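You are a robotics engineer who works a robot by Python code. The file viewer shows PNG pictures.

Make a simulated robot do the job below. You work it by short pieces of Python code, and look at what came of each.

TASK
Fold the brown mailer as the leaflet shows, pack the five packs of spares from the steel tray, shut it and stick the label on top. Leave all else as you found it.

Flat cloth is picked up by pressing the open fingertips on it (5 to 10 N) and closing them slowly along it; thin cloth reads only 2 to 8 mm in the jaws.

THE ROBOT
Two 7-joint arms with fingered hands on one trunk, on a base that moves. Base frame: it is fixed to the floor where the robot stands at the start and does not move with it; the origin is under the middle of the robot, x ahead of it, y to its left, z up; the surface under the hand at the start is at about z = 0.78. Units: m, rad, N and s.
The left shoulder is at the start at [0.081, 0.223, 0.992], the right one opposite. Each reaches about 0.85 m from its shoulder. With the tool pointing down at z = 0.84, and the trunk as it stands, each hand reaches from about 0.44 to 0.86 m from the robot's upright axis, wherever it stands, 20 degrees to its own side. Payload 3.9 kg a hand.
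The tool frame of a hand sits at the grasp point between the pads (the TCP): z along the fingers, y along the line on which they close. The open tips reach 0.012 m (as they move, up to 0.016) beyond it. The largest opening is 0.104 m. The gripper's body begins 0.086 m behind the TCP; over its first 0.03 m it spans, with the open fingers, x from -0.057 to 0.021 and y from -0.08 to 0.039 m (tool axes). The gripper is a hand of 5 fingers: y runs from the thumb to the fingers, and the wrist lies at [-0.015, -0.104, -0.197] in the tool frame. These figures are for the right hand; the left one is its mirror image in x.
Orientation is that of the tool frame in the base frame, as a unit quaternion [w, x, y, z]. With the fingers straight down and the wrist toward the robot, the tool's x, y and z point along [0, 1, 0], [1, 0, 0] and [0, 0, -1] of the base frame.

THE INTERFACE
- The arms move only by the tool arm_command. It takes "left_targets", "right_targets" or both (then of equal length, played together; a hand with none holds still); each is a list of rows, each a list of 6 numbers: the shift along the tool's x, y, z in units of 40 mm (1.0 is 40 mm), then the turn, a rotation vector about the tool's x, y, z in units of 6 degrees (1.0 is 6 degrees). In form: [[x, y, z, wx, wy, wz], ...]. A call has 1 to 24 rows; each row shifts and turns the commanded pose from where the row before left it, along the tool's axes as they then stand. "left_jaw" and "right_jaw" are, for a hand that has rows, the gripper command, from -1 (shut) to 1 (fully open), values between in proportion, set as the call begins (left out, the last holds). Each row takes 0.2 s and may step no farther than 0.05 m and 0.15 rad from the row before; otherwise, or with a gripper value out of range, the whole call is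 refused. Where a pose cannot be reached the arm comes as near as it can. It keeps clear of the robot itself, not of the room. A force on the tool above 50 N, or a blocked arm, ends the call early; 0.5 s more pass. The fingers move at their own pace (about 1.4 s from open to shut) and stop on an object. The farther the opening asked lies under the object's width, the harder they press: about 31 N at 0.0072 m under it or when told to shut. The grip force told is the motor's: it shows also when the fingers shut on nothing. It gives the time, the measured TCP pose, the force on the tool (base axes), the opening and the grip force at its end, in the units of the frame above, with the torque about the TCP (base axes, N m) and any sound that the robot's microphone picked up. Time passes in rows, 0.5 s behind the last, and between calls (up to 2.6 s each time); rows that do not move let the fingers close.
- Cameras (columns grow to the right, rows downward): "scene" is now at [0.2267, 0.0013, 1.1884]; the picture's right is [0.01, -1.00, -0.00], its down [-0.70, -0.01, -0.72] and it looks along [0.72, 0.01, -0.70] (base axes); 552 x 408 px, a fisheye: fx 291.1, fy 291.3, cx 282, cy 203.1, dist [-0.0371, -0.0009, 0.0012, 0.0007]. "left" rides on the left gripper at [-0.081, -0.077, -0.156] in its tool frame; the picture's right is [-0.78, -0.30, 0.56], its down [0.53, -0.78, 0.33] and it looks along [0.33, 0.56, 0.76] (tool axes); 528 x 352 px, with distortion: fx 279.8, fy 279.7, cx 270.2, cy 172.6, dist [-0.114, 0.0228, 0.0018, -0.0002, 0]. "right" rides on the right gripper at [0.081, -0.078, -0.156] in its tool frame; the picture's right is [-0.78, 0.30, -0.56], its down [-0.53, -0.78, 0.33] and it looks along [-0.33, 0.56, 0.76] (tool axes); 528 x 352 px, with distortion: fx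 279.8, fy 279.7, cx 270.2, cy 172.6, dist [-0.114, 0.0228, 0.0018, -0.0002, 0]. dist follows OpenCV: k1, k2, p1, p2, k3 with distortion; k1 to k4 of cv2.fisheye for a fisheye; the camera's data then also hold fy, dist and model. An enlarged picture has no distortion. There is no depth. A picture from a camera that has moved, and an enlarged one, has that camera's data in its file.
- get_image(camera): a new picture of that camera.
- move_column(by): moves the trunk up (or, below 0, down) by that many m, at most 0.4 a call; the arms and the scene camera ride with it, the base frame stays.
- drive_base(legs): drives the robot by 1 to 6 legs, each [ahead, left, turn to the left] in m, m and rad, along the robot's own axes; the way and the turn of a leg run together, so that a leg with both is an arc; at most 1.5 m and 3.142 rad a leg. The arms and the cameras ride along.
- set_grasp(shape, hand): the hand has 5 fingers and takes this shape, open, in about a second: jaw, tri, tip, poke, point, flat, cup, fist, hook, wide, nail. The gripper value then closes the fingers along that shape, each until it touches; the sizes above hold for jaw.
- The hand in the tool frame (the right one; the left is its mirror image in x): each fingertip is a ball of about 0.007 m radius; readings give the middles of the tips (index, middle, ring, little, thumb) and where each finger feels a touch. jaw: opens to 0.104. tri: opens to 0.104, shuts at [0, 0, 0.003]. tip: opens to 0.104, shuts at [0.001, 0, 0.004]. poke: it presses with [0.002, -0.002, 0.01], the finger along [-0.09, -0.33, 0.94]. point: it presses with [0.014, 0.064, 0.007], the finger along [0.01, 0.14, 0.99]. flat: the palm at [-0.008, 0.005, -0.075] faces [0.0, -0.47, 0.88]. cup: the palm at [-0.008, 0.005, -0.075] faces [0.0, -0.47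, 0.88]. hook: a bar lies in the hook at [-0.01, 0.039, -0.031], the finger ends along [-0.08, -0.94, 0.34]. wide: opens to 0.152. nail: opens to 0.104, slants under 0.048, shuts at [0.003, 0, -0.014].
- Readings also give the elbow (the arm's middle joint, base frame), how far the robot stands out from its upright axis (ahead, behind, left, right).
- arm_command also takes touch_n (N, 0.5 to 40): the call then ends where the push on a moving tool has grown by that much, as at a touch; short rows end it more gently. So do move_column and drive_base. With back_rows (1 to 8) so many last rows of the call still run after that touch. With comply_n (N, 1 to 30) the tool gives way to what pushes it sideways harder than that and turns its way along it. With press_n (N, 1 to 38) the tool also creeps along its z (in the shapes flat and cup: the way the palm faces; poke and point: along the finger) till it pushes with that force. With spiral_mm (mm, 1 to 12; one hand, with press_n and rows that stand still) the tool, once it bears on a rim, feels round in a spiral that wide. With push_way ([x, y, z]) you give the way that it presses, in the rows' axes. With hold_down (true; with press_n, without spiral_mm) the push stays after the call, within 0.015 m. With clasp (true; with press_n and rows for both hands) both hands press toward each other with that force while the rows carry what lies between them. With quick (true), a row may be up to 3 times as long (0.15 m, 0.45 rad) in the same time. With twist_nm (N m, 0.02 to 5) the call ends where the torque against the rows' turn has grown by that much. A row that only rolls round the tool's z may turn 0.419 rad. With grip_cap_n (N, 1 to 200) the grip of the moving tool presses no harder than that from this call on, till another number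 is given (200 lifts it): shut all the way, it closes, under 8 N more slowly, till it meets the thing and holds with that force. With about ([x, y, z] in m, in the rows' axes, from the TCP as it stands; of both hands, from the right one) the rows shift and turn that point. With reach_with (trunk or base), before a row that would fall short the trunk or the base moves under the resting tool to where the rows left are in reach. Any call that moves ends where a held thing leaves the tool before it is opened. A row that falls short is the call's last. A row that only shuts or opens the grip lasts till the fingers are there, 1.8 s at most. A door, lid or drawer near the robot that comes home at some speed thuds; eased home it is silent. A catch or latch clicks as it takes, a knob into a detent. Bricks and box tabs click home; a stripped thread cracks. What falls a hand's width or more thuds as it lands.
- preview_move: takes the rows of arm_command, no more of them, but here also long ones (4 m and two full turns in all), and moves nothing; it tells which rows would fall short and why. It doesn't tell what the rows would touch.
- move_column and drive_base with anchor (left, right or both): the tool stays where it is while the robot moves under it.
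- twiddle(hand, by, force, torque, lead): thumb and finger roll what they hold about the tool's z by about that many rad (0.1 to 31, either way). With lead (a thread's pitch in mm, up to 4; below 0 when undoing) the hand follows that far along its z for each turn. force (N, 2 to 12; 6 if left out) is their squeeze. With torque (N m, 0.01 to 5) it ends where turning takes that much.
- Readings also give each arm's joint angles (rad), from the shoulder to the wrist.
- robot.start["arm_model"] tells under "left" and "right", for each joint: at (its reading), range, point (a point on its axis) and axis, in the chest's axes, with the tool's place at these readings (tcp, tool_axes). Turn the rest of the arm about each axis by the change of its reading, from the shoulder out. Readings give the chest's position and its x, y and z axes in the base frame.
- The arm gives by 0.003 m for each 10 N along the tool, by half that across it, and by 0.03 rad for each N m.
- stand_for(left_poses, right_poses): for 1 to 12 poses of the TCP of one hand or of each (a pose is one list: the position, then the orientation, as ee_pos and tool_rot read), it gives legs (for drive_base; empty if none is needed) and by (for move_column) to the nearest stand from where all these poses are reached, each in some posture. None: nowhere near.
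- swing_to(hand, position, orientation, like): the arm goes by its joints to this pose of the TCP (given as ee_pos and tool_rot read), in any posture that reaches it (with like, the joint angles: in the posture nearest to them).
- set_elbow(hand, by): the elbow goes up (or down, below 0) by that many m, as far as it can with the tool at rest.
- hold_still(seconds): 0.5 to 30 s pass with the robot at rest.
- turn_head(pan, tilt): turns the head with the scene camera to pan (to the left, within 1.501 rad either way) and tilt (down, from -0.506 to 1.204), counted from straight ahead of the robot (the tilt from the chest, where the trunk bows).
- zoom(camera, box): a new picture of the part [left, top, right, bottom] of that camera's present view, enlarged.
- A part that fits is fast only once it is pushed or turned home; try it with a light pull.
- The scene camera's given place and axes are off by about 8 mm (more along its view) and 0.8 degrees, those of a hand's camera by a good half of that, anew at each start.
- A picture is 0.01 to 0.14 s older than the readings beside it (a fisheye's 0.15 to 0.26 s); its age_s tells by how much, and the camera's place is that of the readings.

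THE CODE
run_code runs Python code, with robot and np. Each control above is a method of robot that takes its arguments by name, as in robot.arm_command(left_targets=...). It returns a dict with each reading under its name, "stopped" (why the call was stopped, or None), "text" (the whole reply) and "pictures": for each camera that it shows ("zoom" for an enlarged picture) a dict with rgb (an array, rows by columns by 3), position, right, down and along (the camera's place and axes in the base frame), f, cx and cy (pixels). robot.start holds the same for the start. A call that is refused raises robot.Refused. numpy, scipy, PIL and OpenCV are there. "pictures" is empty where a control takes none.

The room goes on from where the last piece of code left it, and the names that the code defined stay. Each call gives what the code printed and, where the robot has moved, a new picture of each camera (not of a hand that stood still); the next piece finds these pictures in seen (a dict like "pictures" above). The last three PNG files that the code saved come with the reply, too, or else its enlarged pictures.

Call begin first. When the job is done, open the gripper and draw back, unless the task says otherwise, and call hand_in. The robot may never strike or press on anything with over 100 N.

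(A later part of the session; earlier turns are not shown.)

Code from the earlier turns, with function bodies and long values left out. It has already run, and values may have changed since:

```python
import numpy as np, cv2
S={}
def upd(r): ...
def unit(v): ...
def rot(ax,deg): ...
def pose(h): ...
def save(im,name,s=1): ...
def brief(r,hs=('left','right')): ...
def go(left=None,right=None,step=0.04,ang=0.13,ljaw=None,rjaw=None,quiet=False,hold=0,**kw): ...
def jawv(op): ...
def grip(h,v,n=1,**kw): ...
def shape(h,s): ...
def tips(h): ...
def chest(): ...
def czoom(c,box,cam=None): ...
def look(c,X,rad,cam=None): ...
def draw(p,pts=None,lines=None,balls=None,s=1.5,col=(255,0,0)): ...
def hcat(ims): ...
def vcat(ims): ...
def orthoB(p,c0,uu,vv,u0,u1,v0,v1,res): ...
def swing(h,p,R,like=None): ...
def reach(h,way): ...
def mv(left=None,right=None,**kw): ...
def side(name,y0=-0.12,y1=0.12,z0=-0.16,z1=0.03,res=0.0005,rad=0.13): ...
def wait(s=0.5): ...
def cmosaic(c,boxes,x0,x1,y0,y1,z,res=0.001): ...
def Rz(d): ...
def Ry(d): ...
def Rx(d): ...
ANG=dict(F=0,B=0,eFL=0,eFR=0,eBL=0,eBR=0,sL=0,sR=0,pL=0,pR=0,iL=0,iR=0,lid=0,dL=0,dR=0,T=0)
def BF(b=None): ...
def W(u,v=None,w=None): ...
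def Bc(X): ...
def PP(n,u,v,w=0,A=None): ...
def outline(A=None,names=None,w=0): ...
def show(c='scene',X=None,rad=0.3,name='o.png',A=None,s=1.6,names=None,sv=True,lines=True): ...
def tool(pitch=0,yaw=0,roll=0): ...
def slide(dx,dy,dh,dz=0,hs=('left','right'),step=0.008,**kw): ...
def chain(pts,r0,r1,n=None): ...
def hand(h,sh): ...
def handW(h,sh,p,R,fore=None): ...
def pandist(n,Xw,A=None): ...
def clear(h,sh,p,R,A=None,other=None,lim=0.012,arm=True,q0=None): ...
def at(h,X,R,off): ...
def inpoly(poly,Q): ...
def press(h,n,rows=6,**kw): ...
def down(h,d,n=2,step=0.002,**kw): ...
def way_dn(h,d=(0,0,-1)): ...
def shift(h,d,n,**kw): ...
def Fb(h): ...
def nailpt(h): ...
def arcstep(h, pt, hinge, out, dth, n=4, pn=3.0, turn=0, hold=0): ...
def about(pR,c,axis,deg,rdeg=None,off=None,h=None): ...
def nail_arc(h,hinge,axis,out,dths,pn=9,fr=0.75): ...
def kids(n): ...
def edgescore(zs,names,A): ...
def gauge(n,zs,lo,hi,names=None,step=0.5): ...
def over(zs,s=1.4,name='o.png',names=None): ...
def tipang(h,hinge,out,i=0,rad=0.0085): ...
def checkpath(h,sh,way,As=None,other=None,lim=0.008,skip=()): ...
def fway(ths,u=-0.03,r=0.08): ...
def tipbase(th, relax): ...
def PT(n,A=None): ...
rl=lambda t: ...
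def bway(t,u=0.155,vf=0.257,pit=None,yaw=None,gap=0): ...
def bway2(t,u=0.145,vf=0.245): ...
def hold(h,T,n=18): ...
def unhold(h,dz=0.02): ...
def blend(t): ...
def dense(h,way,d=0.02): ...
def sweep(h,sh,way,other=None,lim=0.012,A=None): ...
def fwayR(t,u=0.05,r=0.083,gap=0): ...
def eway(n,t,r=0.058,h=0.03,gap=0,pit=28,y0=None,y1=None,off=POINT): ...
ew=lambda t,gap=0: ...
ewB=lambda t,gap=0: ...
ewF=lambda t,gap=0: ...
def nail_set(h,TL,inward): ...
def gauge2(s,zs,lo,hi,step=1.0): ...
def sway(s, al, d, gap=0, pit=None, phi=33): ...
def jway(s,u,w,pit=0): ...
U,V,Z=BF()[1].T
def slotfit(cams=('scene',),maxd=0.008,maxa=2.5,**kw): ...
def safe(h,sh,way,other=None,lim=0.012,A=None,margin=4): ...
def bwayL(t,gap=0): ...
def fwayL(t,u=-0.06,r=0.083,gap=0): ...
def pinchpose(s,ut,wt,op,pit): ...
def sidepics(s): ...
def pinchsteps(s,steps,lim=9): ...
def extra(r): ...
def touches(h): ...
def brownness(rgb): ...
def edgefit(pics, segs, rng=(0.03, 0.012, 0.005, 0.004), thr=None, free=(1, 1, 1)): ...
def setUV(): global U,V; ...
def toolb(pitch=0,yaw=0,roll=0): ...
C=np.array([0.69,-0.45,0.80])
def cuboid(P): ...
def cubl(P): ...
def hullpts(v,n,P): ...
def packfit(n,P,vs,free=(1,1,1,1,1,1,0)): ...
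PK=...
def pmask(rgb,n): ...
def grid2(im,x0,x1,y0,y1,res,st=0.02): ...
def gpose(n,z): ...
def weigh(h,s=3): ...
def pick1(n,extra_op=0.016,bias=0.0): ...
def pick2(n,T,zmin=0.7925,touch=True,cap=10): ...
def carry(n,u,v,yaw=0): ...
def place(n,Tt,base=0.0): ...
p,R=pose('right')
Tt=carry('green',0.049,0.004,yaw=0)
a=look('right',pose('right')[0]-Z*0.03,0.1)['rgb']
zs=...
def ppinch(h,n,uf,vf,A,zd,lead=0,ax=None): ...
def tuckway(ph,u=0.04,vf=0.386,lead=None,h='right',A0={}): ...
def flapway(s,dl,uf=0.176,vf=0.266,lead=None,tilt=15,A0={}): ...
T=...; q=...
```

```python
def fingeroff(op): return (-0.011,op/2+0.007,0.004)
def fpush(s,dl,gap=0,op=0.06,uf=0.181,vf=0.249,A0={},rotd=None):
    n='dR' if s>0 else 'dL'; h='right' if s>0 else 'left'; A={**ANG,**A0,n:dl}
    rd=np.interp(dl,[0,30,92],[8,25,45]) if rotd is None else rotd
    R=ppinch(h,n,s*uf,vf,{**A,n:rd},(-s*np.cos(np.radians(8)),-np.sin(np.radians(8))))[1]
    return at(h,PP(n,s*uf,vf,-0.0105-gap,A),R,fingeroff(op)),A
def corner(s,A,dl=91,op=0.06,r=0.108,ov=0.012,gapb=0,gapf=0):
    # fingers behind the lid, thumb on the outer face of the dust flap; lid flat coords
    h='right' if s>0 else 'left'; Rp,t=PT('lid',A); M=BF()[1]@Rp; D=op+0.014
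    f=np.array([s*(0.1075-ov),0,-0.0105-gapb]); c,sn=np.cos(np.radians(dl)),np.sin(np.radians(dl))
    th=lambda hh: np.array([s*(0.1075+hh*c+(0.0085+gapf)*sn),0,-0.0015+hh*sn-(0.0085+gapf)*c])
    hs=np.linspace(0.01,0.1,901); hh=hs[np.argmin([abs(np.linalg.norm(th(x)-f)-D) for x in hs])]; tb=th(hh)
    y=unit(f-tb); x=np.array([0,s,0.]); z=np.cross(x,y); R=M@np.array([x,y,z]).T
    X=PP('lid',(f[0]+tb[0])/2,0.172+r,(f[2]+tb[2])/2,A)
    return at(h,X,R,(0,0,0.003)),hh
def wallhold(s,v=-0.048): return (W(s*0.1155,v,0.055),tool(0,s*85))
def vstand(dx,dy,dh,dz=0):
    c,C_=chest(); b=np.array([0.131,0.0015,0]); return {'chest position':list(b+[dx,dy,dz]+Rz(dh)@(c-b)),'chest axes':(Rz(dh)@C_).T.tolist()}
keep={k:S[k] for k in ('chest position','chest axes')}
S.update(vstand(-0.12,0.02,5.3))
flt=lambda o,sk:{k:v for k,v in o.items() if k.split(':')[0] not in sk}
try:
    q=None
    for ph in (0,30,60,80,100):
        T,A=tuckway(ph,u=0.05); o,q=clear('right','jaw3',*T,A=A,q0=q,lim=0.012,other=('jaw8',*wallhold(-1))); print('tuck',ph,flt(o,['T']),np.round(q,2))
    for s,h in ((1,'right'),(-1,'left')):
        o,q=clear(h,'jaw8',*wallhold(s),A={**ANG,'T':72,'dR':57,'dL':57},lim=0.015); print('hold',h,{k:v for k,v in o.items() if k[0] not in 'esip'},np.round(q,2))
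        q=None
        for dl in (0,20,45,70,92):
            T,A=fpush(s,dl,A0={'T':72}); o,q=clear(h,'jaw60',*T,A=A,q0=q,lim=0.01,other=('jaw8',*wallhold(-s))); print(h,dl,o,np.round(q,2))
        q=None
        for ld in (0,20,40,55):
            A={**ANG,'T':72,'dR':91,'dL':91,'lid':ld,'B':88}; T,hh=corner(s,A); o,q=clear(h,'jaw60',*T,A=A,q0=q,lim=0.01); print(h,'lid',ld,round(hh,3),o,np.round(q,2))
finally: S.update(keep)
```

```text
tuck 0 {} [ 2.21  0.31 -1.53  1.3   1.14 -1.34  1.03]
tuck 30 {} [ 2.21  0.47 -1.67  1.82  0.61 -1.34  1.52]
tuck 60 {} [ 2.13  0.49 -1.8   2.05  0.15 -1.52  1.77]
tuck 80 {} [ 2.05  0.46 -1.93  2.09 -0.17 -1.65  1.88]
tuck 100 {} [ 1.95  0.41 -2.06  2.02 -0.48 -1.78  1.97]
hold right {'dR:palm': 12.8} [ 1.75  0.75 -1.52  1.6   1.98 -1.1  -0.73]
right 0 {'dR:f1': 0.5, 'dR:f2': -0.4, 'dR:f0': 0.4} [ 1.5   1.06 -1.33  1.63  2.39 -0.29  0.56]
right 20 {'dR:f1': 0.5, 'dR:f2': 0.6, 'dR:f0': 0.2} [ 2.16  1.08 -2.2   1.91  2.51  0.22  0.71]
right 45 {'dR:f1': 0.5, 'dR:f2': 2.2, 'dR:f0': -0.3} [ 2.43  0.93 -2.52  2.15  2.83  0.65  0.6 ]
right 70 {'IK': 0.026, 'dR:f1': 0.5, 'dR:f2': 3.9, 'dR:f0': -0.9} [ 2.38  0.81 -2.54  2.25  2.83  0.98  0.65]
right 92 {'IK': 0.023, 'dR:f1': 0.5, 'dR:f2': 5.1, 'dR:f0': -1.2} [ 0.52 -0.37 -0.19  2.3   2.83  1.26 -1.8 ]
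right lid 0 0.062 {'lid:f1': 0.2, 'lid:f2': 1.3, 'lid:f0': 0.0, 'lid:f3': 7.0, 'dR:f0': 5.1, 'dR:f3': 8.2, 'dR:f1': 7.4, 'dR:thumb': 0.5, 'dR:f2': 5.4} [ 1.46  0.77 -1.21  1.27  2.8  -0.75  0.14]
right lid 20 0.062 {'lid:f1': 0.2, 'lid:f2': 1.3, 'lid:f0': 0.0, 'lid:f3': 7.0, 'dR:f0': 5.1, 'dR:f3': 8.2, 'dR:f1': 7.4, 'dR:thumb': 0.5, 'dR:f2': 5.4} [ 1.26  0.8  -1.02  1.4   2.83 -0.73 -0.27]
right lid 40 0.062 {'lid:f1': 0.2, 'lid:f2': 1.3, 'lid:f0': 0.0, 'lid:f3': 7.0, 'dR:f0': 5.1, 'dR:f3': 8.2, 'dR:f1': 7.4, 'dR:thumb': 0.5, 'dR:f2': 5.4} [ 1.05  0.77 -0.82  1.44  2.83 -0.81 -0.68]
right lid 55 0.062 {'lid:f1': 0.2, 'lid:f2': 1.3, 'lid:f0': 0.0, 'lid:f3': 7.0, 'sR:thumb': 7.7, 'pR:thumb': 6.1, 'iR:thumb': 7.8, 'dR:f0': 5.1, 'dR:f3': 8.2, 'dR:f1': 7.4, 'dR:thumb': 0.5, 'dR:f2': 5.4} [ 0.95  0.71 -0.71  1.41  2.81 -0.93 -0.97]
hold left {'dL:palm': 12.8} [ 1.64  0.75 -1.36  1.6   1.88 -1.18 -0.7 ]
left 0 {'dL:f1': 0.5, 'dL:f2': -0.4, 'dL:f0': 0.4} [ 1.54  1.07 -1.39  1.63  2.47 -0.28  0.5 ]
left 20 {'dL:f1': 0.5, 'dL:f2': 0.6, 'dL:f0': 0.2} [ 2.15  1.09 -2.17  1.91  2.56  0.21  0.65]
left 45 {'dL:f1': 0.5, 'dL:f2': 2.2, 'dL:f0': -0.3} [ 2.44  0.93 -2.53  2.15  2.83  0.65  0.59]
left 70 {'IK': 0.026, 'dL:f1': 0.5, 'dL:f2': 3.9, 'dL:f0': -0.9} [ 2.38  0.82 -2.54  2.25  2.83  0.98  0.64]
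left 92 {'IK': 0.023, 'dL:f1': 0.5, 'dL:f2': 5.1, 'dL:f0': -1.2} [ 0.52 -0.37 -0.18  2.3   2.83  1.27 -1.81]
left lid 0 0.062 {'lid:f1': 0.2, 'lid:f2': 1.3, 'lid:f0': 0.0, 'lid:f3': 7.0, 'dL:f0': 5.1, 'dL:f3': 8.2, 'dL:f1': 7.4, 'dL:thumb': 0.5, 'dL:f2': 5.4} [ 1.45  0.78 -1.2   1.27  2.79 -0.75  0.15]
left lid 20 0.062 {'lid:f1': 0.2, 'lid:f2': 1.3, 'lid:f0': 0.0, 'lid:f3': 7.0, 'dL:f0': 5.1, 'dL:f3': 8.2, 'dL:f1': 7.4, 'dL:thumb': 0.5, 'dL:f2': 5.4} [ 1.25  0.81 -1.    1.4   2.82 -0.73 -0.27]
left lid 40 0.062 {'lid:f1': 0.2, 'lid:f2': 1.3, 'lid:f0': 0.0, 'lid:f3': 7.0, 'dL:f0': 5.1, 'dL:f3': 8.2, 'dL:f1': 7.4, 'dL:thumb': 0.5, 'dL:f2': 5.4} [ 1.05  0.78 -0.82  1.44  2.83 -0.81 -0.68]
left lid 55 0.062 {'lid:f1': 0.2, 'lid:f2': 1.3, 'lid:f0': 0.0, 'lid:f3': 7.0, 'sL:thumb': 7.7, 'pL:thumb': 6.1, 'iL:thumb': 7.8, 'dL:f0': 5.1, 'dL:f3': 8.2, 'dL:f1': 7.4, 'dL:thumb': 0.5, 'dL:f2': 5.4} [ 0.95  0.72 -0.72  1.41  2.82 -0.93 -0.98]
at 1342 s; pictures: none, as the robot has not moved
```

```python
def idxoff(op): return (0.006,op/2+0.007,0.004)
def fpush(s,dl,gap=0,op=0.07,uf=0.183,vf=0.250,A0={},tilt=50,r0=0,r1=50):
    n='dR' if s>0 else 'dL'; h='right' if s>0 else 'left'; A={**ANG,**A0,n:dl}
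    rd=np.interp(dl,[0,92],[r0,r1])
    R=ppinch(h,n,s*uf,vf,{**A,n:rd},(-s*np.cos(np.radians(tilt)),-np.sin(np.radians(tilt))))[1]
    return at(h,PP(n,s*uf,vf,-0.0105-gap,A),R,idxoff(op)),A
def corner(s,A,dl=91,op=0.055,r=0.108,ov=0.014,gapb=0,gapf=0,tilt=35):
    h='right' if s>0 else 'left'; Rp,t=PT('lid',A); M=BF()[1]@Rp; D=op+0.014
    f=np.array([s*(0.1075-ov),0,-0.0105-gapb]); c,sn=np.cos(np.radians(dl)),np.sin(np.radians(dl))
    th=lambda hh: np.array([s*(0.1075+hh*c+(0.0085+gapf)*sn),0,-0.0015+hh*sn-(0.0085+gapf)*c])
    hs=np.linspace(0.01,0.1,901); hh=hs[np.argmin([abs(np.linalg.norm(th(x)-f)-D) for x in hs])]; tb=th(hh)
    y=unit(f-tb); x=np.array([0,s,0.]); z=np.cross(x,y); R=np.array([x,y,z]).T; R=M@rot(y,-s*tilt)@R
    X=PP('lid',(f[0]+tb[0])/2,0.172+r,(f[2]+tb[2])/2,A)
    return at(h,X,R,(0,0,0.003)),hh
S.update(vstand(-0.10,0.02,5.3))
try:
  for tilt,r0,r1 in ((50,0,50),(65,-15,60)):
    s,h=1,'right'; q=None
    for dl in (0,20,45,70,92):
        T,A=fpush(s,dl,A0={'T':72},tilt=tilt,r0=r0,r1=r1); o,q=clear(h,'jaw70',*T,A=A,q0=q,lim=0.01,other=('jaw8',*wallhold(-s))); print(tilt,dl,np.round(T[1][:,2],2),o,np.round(q,2))
  for tilt in (25,40):
    q=None
    for ld in (0,20,40,55):
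        A={**ANG,'T':72,'dR':91,'dL':91,'lid':ld,'B':88}; T,hh=corner(s,A,tilt=tilt); o,q=clear(h,'jaw55',*T,A=A,q0=q,lim=0.01); print(tilt,'lid',ld,round(hh,3),np.round(T[1][:,2],2),o,np.round(q,2))
finally: S.update(keep)
```

```text
50 0 [-0.11  0.64 -0.76] {'dR:f1': 1.1, 'dR:f0': -0.1} [ 1.87  0.98 -1.49  1.61  1.75 -0.88  0.86]
50 20 [ 0.02  0.64 -0.77] {'dR:f1': 3.0, 'dR:f0': 0.1} [ 1.96  1.05 -1.57  1.85  1.45 -0.88  1.33]
50 45 [ 0.16  0.6  -0.78] {'dR:f1': 5.3, 'dR:f0': 0.2} [ 2.03  1.01 -1.61  2.07  1.14 -1.08  1.88]
50 70 [ 0.3   0.54 -0.79] {'dR:f1': 7.4, 'dR:f0': 0.3} [ 2.07  0.84 -1.62  2.17  1.01 -1.38  2.31]
50 92 [ 0.4   0.45 -0.79] {'dR:f1': 9.2, 'dR:f0': 0.4} [ 2.09  0.61 -1.63  2.12  1.02 -1.63  2.6 ]
65 0 [-0.2   0.39 -0.9 ] {'dR:f1': 5.5, 'dR:f0': 0.1} [ 1.93  0.87 -1.48  1.42  1.83 -1.1   0.45]
65 20 [-0.08  0.42 -0.91] {'dR:f1': 6.3, 'dR:f0': 0.1} [ 2.03  0.95 -1.58  1.73  1.56 -1.07  1.01]
65 45 [ 0.06  0.4  -0.91] {'dR:f1': 7.2, 'dR:f0': 0.1} [ 2.13  0.88 -1.65  1.96  1.29 -1.26  1.68]
65 70 [ 0.2   0.33 -0.92] {'dR:f1': 8.2, 'dR:f0': 0.2} [ 2.19  0.65 -1.68  2.    1.23 -1.56  2.2 ]
65 92 [ 0.29  0.24 -0.93] {'dR:f1': 9.0, 'dR:f0': 0.2} [ 2.19  0.4  -1.69  1.85  1.3  -1.79  2.54]
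25 lid 0 0.056 [-0.38  0.83 -0.41] {'lid:f1': 1.7, 'lid:f2': 5.0, 'lid:f0': -0.7, 'dR:f2': 6.5, 'dR:f1': 6.5, 'dR:thumb': 0.5, 'dR:f0': 7.7} [ 1.69  0.8  -1.34  1.33  2.39 -0.85  0.34]
25 lid 20 0.056 [-0.22  0.84 -0.49] {'lid:f1': 1.7, 'lid:f2': 5.0, 'lid:f0': -0.7, 'dR:f2': 6.5, 'dR:f1': 6.5, 'dR:thumb': 0.5, 'dR:f0': 7.7} [ 1.53  0.95 -1.24  1.63  2.35 -0.59  0.07]
25 lid 40 0.056 [-0.04  0.86 -0.51] {'lid:f1': 1.7, 'lid:f2': 5.0, 'lid:f0': -0.7, 'dR:f2': 6.5, 'dR:f1': 6.5, 'dR:thumb': 0.5, 'dR:f0': 7.7} [ 1.23  1.01 -1.02  1.81  2.42 -0.42 -0.39]
25 lid 55 0.056 [ 0.09  0.87 -0.48] {'lid:f1': 1.7, 'lid:f2': 5.0, 'lid:f0': -0.7, 'dR:f2': 6.5, 'dR:f1': 6.5, 'dR:thumb': 0.5, 'dR:f0': 7.7} [ 0.92  0.96 -0.76  1.86  2.5  -0.42 -0.83]
40 lid 0 0.056 [-0.33  0.7  -0.63] {'lid:f1': 2.5, 'lid:f2': 7.8, 'lid:f0': -1.1, 'dR:f2': 8.8, 'dR:f1': 5.7, 'dR:thumb': 0.4, 'dR:f0': 8.3} [ 1.81  0.77 -1.39  1.36  2.14 -0.93  0.46]
40 lid 20 0.056 [-0.1   0.72 -0.69] {'lid:f1': 2.5, 'lid:f2': 7.8, 'lid:f0': -1.1, 'dR:f2': 8.8, 'dR:f1': 5.7, 'dR:thumb': 0.4, 'dR:f0': 8.3} [ 1.73  0.97 -1.4   1.73  1.95 -0.57  0.4 ]
40 lid 40 0.056 [ 0.14  0.74 -0.65] {'lid:f1': 2.5, 'lid:f2': 7.8, 'lid:f0': -1.1, 'dR:f2': 8.8, 'dR:f1': 5.7, 'dR:thumb': 0.4, 'dR:f0': 8.3} [ 1.62  1.1  -1.45  1.97  1.67 -0.19  0.35]
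40 lid 55 0.056 [ 0.3   0.76 -0.58] {'lid:f1': 2.5, 'lid:f2': 7.8, 'lid:f0': -1.1, 'dR:f2': 8.8, 'dR:f1': 5.7, 'dR:thumb': 0.4, 'dR:f0': 8.3} [ 1.45  1.15 -1.44  2.05  1.71  0.08 -0.02]
at 1342 s; pictures: none, as the robot has not moved
```

```python
r=upd(robot.drive_base(legs=[[-0.10,0.024,0.0905]])); brief(r); print(S['robot x, y, heading'],S['chest position'])
r=upd(robot.turn_head(pan=0,tilt=0.55))
mv(left=(W(-0.20,-0.07,0.17),tool(5,-80)),right=(W(0.20,-0.07,0.17),tool(5,60)),hold=1,ljaw=jawv(0.035),rjaw=jawv(0.04))
zs=[look('scene',W(0,0.04,0.16),0.24),look('left',W(0,0.03,0.1),0.2),look('right',W(0,0.03,0.1),0.2)]
over(zs,s=1.3)
```

```text
t=1343.5 | L p[0.2991 0.3775 0.9817] F[-0.3 -0.7 -0.3] op0.1038 | R p[ 0.4615 -0.144   0.9517] F[ 0.8 -0.3  0.4] op0.0985
[0.0313, 0.0184, 0.085] [0.0579, 0.0221, 1.0351]
t=1346.4 | L p[0.4931 0.2662 0.9527] F[ 0.2 -0.6  0. ] op0.0352 | R p[ 0.5328 -0.1316  0.9547] F[ 0.1 -0.8  0.3] op0.0389
at 1346 s; pictures: scene, right, left
```

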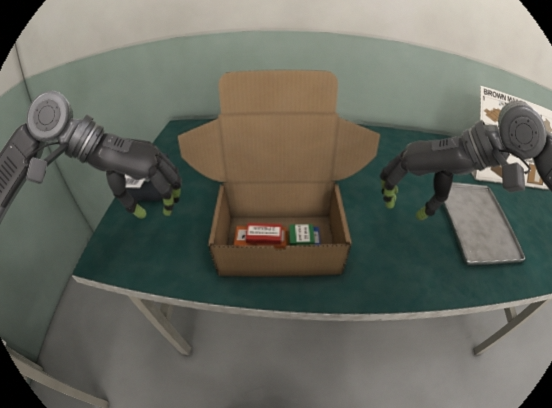

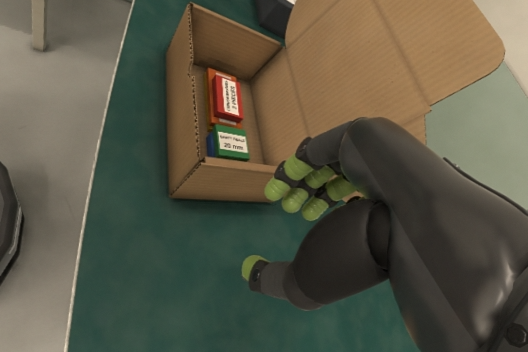

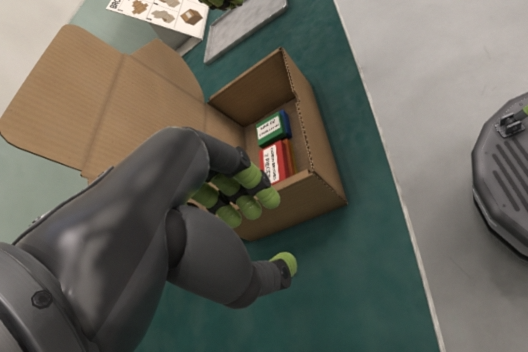

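View /workdir/runs/start0/o.png

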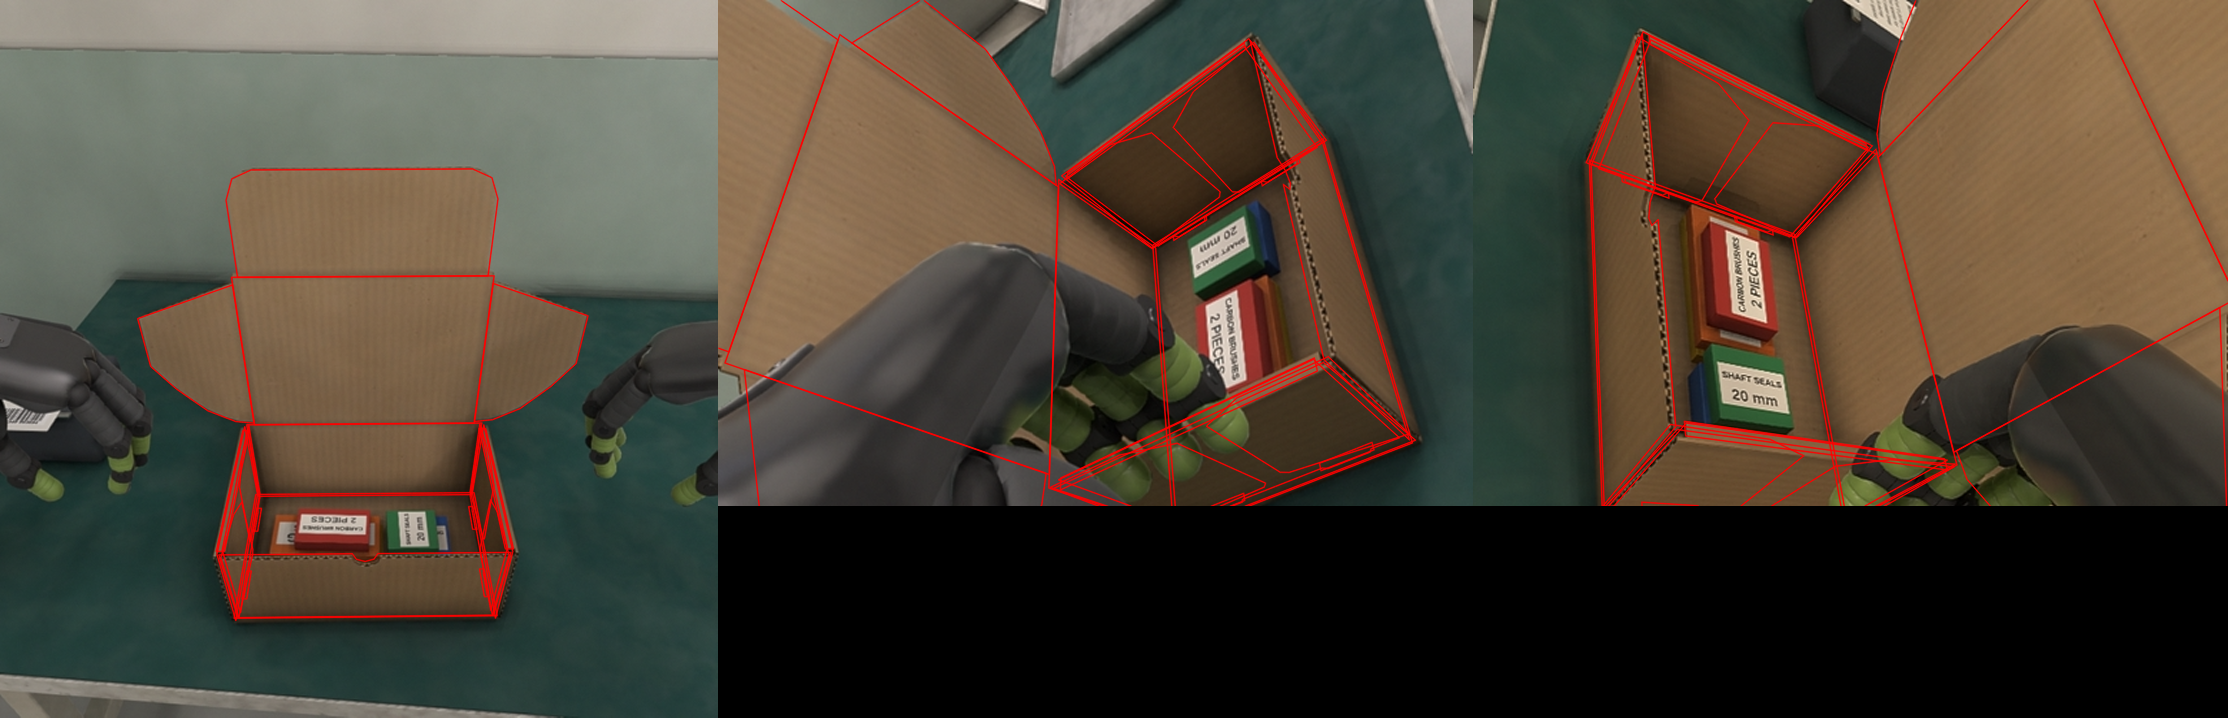

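```python
def holdwall(h,n=10):
    s=-1 if h=='left' else 1; T=wallhold(s)
    mv(**{h:(T[0]+Z*0.075,T[1]),h[0]+'jaw':jawv(0.03)},quiet=True,hold=2); go(**{h:(T[0]+Z*0.07,T[1])},quiet=True)
    go(**{h:T},step=0.012,quiet=True,hold=1); F=Fb(h); print(F)
    if np.linalg.norm(F)>3: raise RuntimeError('contact')
    go(**{h:T},quiet=True); grip(h,-1,6,grip_cap_n=22)
    press(h,n,rows=6,hold_down=True,push_way=way_dn(h)); print(Bc(tips(h))[[0,2,4]],Fb(h))
holdwall('left')
T0,A=tuckway(0,u=0.045); up=T0[1]@np.array([0,0,-1.])
way=[(W(0.17,-0.03,0.30),tool(15,25)),(T0[0]+Z*0.05-V*0.05,T0[1]),(T0[0]+Z*0.045+V*0.003,T0[1])]
safe('right','jaw40',way,other=('jaw8',*pose('left')))
mv(right=way,rjaw=jawv(0.035),hold=1)
zs=[look('scene',W(0,0.08,0.3),0.15),look('right',PP('T',0.03,0.40),0.1)]
over(zs,s=1.3,names=['T','lid'])
```

```text
[ 0.9586 -0.4909  0.2   ]
t=1353.1 | L p[0.5242 0.1841 0.8381] F[-0.1 -1.   0.2] op0.0052
t=1354.5 | L p[0.5247 0.185  0.8373] F[ 0.   0.2 10.5] op0.0058
[[-0.107  -0.0505  0.0501]
 [-0.1056 -0.0189  0.0548]
 [-0.1255 -0.0473  0.053 ]] [-0.1991  0.0185 10.5   ]
sweep right {}
t=1357.4 | R p[0.6832 0.04   1.1379] F[-0.1 -0.3  0.1] op0.0363
at 1357 s; pictures: scene, right, left, o.png
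```

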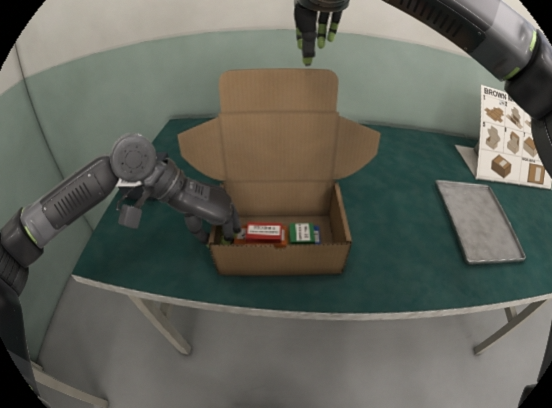

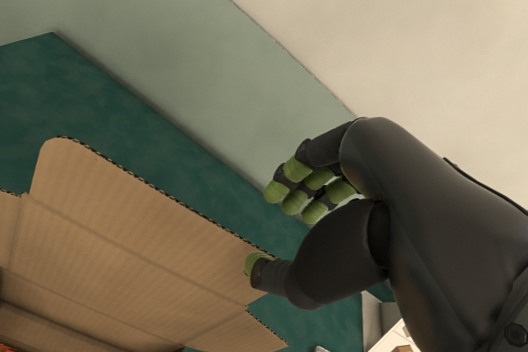

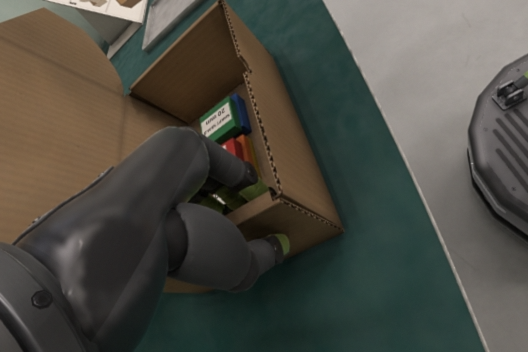

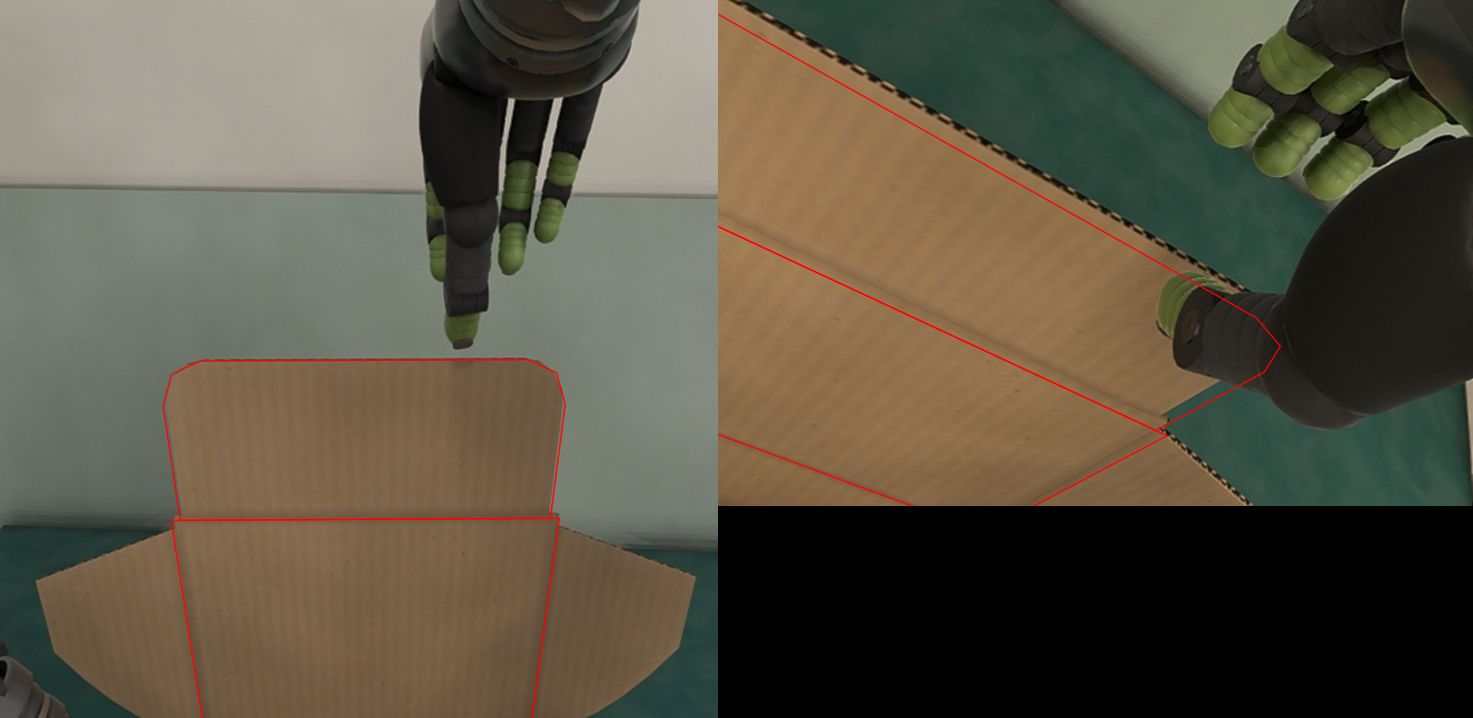

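```python
gauge('B',zs[1:],83,89,names=['T'],step=0.25)
if not 84.5<ANG['B']<86.2: ANG['B']=85.4
T0,A=tuckway(0,u=0.045,vf=0.385)
go(right=(T0[0]+Z*0.04,T0[1]),quiet=True); go(right=T0,step=0.008,hold=1); go(right=T0,quiet=True)
grip('right',-1,6,grip_cap_n=15); print(Fb('right'),Bc(tips('right')),S['right_touch'])
zs=[look('scene',W(0,0.08,0.3),0.15),look('right',PP('T',0.03,0.39),0.1)]
over(zs,s=1.3,names=['T','lid'])
```

```text
gauge B 85.5 score 9.92 next 0.00 at 0.0
t=1359.5 | R p[0.6857 0.039  1.0917] F[-0.7 -0.2 -0.3] op0.0363
t=1362.4 | R p[0.6857 0.0386 1.093 ] F[ 0.3 -0.9 -0.2] op0.0006
[ 0.9239  0.2153 -0.2   ] [[0.0402 0.1046 0.3089]
 [0.0582 0.1051 0.3067]
 [0.0736 0.1056 0.3102]
 [0.0888 0.1043 0.3233]
 [0.045  0.0922 0.305 ]] [[0.0052, -0.0013, 0.0006], [-0.0121, -0.0014, 0.0022], [-0.0279, -0.0007, -0.0008], [-0.0426, 0.0027, -0.0101], [-0.0002, -0.0042, 0.0044]]
at 1362 s; pictures: scene, right, o.png
```

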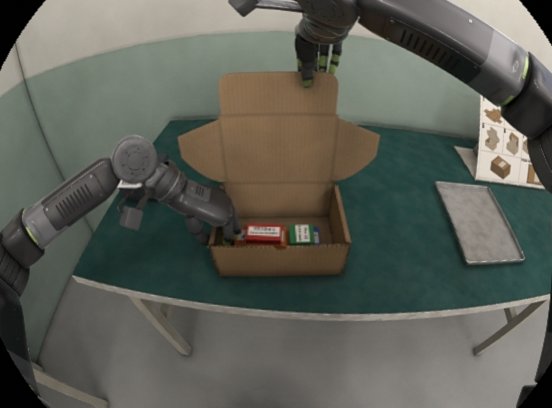

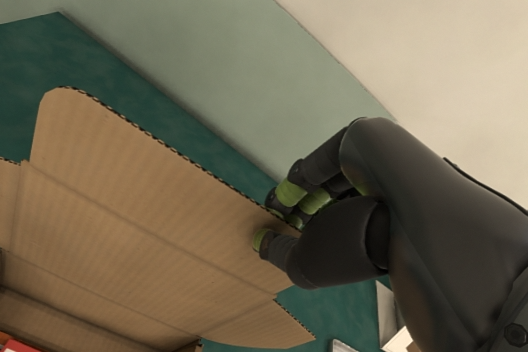

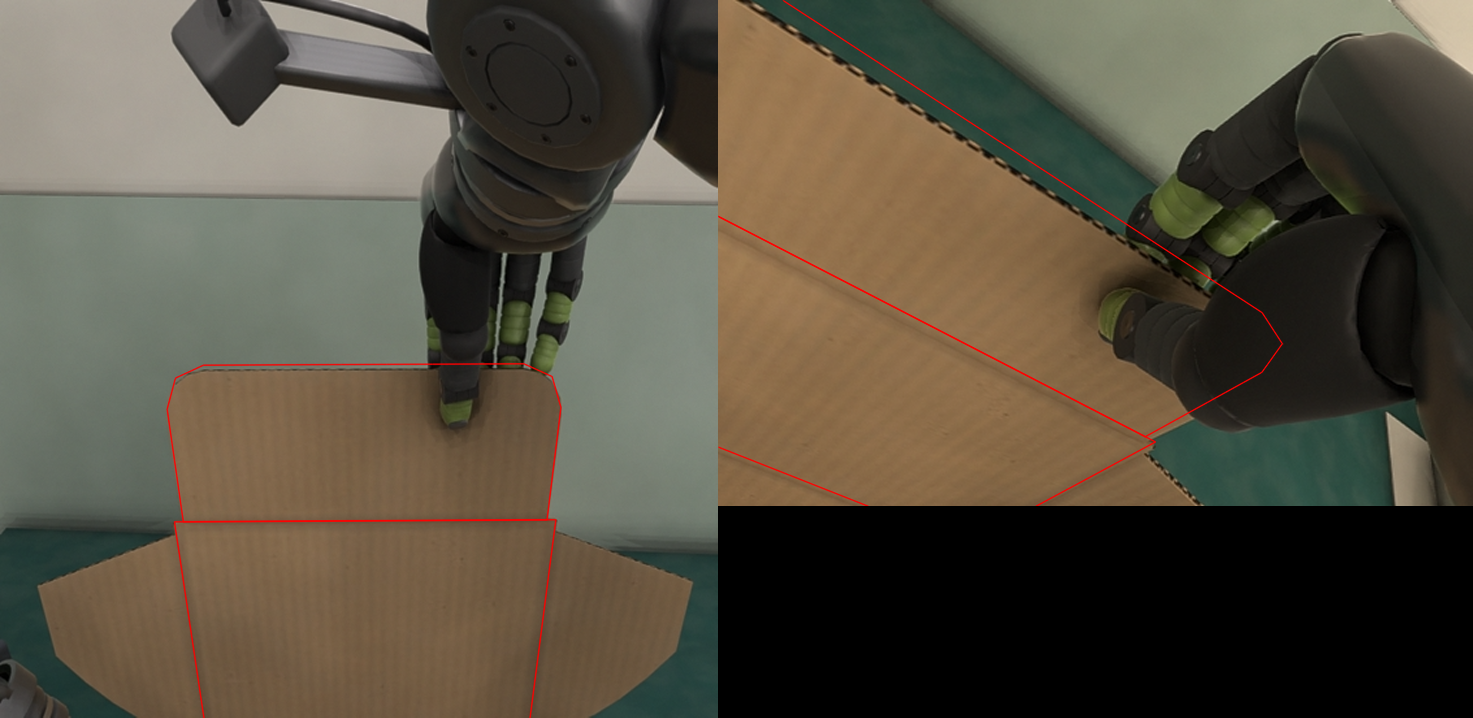

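```python
def tw(ph): return tuckway(ph,u=0.045,vf=0.385,lead=np.interp(ph,[0,25,60,100],[20,10,0,-12]))
for seg in ([5,10,15,20],[25,30,35],[40,45,50]):
    mv(right=[tw(p)[0] for p in seg],step=0.008,ang=0.08,quiet=True); print(seg[-1],Fb('right'),Fb('left'),S['right_opening'])
    if np.linalg.norm(Fb('right'))>8: break
ANG['T']=seg[-1]
zs=[look('scene',W(0,0.08,0.24),0.18),look('right',PP('T',0.0,0.35),0.12),look('left',W(0.08,0.08,0.2),0.15)]
over(zs,s=1.2,names=['T','lid','dR','dL','B'])
```

```text
20 [ 1.6649 -0.4562  7.    ] [ 1.3129  0.0787 10.    ] 0.0007
35 [ 1.9242 -1.9868 14.6   ] [0.5372 1.4565 9.9   ] 0.0009
at 1365 s; pictures: scene, right
```

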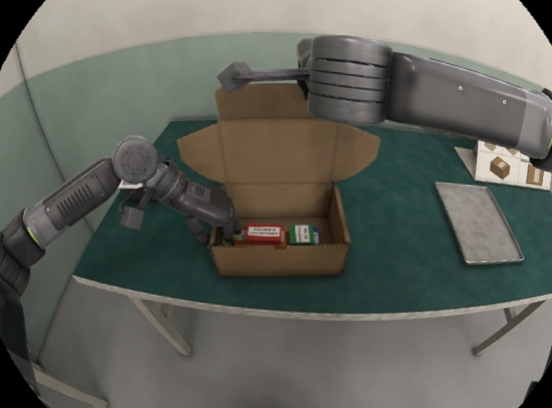

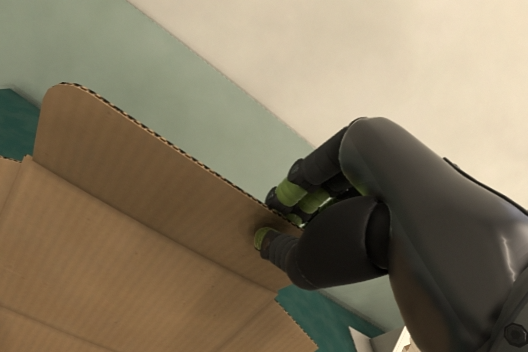

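View /workdir/runs/start0/o.png

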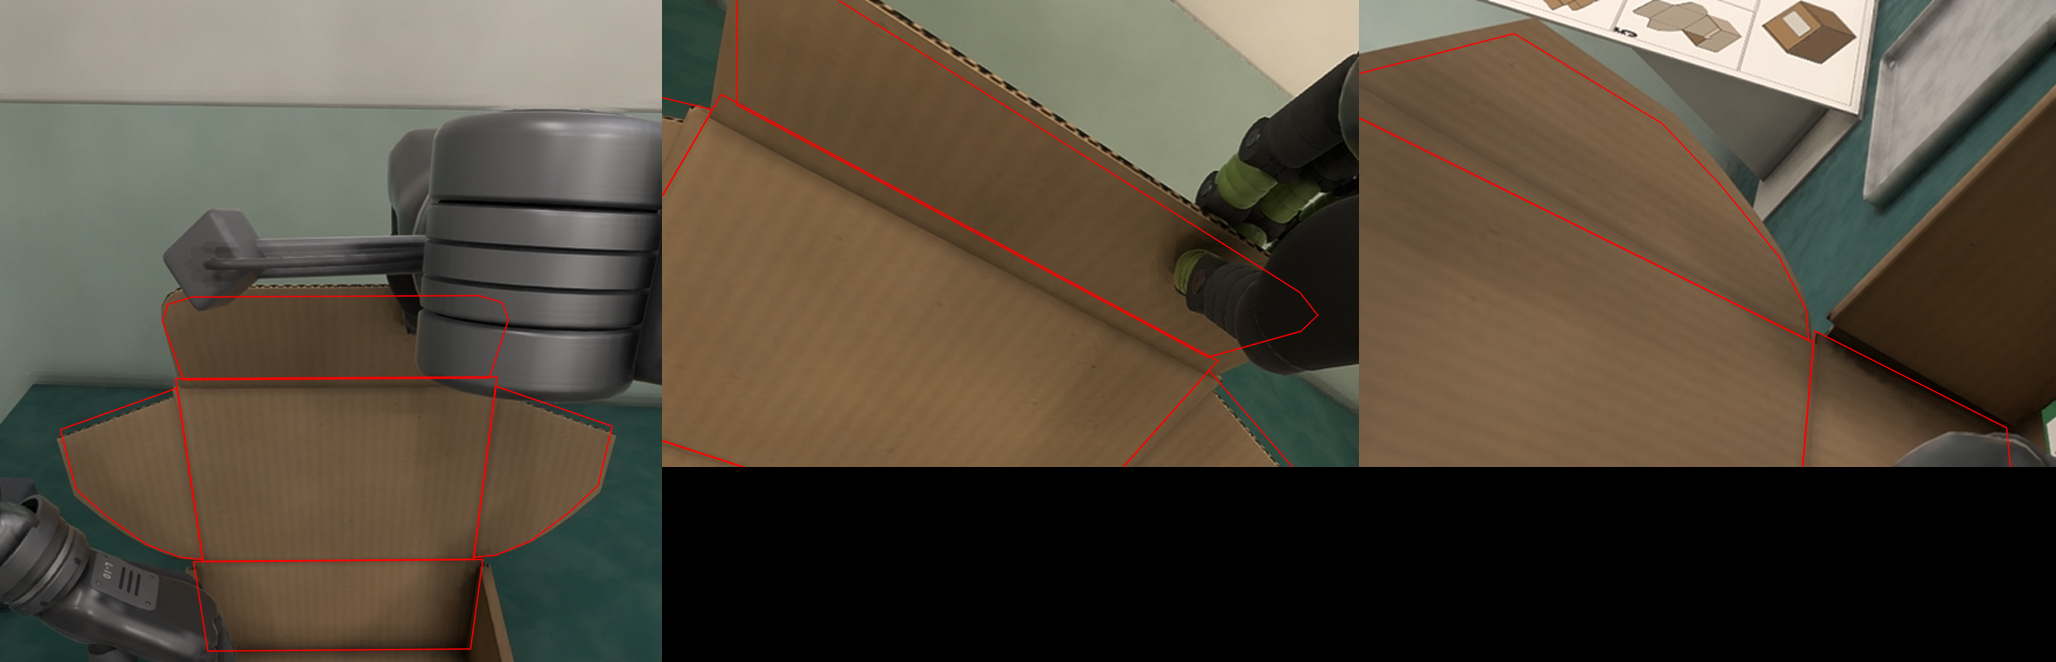

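```python
print([k for k in S if k.startswith('right')])
Fs=[];Ts=[]
for i in range(5):
    r=wait(0.5); Fs.append(Fb('right')); Ts.append(np.array(r[[k for k in r if k.startswith('right') and 'torque' in k][0]])@BF()[1])
print(np.mean(Fs,0),np.mean(Ts,0),np.std(Ts,0)); print(S['right_touch'],S['right_finger_force'])
best=[]
for B in (84,85,86,87,88):
  for ld in np.arange(-2,9,1.0):
    for t in np.arange(10,40,2.0):
        best.append((edgescore(zs,['T','dR','dL'],{'B':B,'lid':ld,'T':t}),B,ld,t))
best.sort(reverse=True); print(best[:5]); print(Bc(tips('right')))
```

```text
['right_ee_pos', 'right_tool_rot', 'right_contact_force', 'right_wrist_torque', 'right_opening', 'right_finger_force', 'right_shape', 'right_fingertips', 'right_joint angles', 'right_elbow', "right joints allow a turn about the tool's z of", 'right hand out of reach, approached as far as the arm can', 'right_mean force', 'right_touch', 'right_still pressing with']
[ 1.6417 -1.137  11.18  ] [-0.0276 -0.2746  0.106 ] [0.008  0.0183 0.0185]
[[0.0058, -0.0001, 0.0015], [-0.0107, -0.0001, 0.0022], [-0.027, 0.0006, -0.0007], [-0.0419, 0.0033, -0.0109], [0.0001, -0.0022, 0.0027]] 15.1
[(np.float64(59.9066625352978), 88, np.float64(1.0), np.float64(22.0)), (np.float64(59.89595803340128), 87, np.float64(3.0), np.float64(22.0)), (np.float64(59.72662371207572), 87, np.float64(4.0), np.float64(20.0)), (np.float64(59.4797377097086), 88, np.float64(2.0), np.float64(22.0)), (np.float64(59.3963443091903), 88, np.float64(1.0), np.float64(24.0))]
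[[0.0391 0.0658 0.3038]
 [0.0551 0.0672 0.3037]
 [0.0714 0.066  0.3072]
 [0.087  0.058  0.3174]
 [0.0444 0.0558 0.2983]]
at 1367 s; pictures: scene
```

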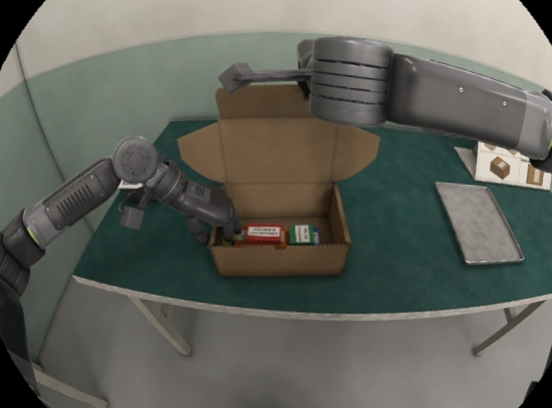

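```python
def Tb(h): return np.array(S[h+'_wrist_torque'])@BF()[1]
for seg in ([40,45],[50,55],[60,65,70]):
    mv(right=[tw(p)[0] for p in seg],step=0.008,ang=0.08,quiet=True); print(seg[-1],Fb('right'),Tb('right'),Fb('left'),S['right_opening'])
    if np.linalg.norm(Fb('right'))>18: break
def fit3(zs,names,Bs,lds,key,ks):
    best=[(edgescore(zs,names,{'B':B,'lid':ld,key:t}),B,ld,t) for B in Bs for ld in lds for t in ks]
    best.sort(reverse=True); print([tuple(round(float(x),1) for x in b) for b in best[:4]]); _,B,ld,t=best[0]; ANG.update({'B':float(B),'lid':float(ld),key:float(t)})
zs=[look('scene',W(0,0.08,0.24),0.18),look('right',PP('T',0.0,0.35),0.12),look('left',W(0.08,0.08,0.2),0.15)]
fit3(zs,['T','dR','dL'],(86,87.5),np.arange(-4,9,1.5),'T',np.arange(seg[-1]-20,seg[-1]+8,2.0))
over(zs,s=1.2,names=['T','lid','dR','dL','B'],name='o2.png')
```

```text
45 [ 1.871  -1.4797  6.9   ] [ 0.0424 -0.0843  0.07  ] [ 0.5789 -0.2547  9.    ] 0.0001
55 [ 0.741  -0.6715  7.    ] [ 0.0197 -0.1123  0.06  ] [1.0351 1.4102 9.9   ] 0.0
70 [ 1.5746 -0.3474  4.7   ] [ 0.0523 -0.0852 -0.01  ] [ 1.1671 -0.4099  9.5   ] 0.0
[(55.0, 86.0, 0.5, 72.0), (54.4, 87.5, -2.5, 72.0), (53.8, 87.5, -2.5, 74.0), (53.5, 86.0, 0.5, 70.0)]
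at 1370 s; pictures: scene, right
```

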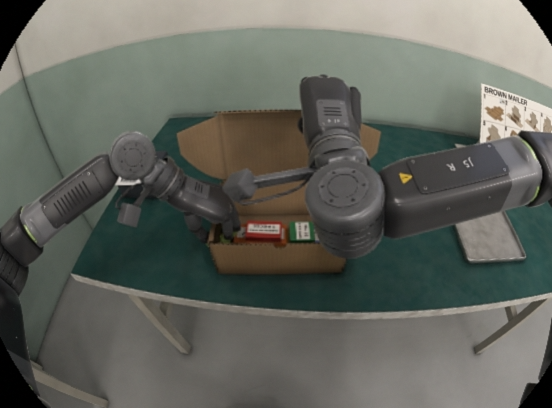

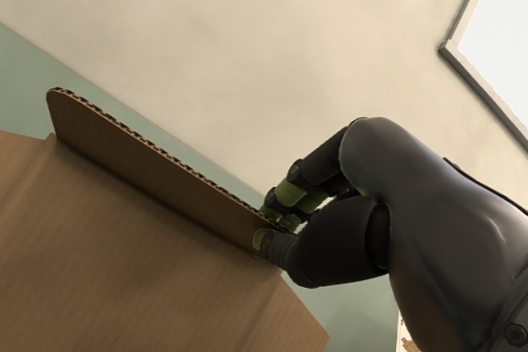

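```python
ANG.update(B=85.7,lid=0)
for seg in ([76,82,88],[94,100]):
    mv(right=[tw(p)[0] for p in seg],step=0.008,ang=0.08,quiet=True); print(seg[-1],Fb('right'),Tb('right'),Fb('left'),S['right_opening'])
    if np.linalg.norm(Fb('right'))>12: break
mv(right=[tw(p)[0] for p in (94,88,82,76,72)],step=0.008,ang=0.08,quiet=True); print(Fb('right'))
grip('right',jawv(0.035),4)
p,R=pose('right'); mv(right=[(p-R[:,2]*0.04,R),(W(0.16,-0.06,0.28),tool(45,35)),(W(0.25,-0.02,0.24),tool(30,75))],step=0.02,hold=1,rjaw=jawv(0.05))
zs=[look('scene',W(0,0.08,0.24),0.18),look('right',PP('T',0.0,0.33),0.14),look('left',W(0.08,0.08,0.2),0.15)]
fit3(zs,['T','dR','dL'],(85,86,87),np.arange(-4,7,1.0),'T',np.arange(60,85,2.0))
over(zs,s=1.2,names=['T','lid','dR','dL','B'],name='o1.png')
```

```text
88 [ 3.8531 -1.7645  5.1   ] [ 0.0651 -0.0563 -0.02  ] [ 0.822  -0.8799 10.8   ] 0.0003
100 [ 2.8875 -0.2686  3.7   ] [ 0.0641 -0.0662 -0.05  ] [ 1.2574 -0.5187 10.8   ] 0.0002
[2.517  0.0671 1.5   ]
t=1376.3 | R p[0.6194 0.0333 1.0496] F[-0.2  0.7  0.6] op0.0344
t=1380.8 | R p[ 0.5852 -0.1761  1.0218] F[0.  0.4 0.4] op0.0494
[(82.3, 87.0, -2.0, 66.0), (75.3, 87.0, -3.0, 68.0), (74.1, 85.0, 3.0, 62.0), (72.7, 85.0, 2.0, 64.0)]
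at 1381 s; pictures: scene, right
```

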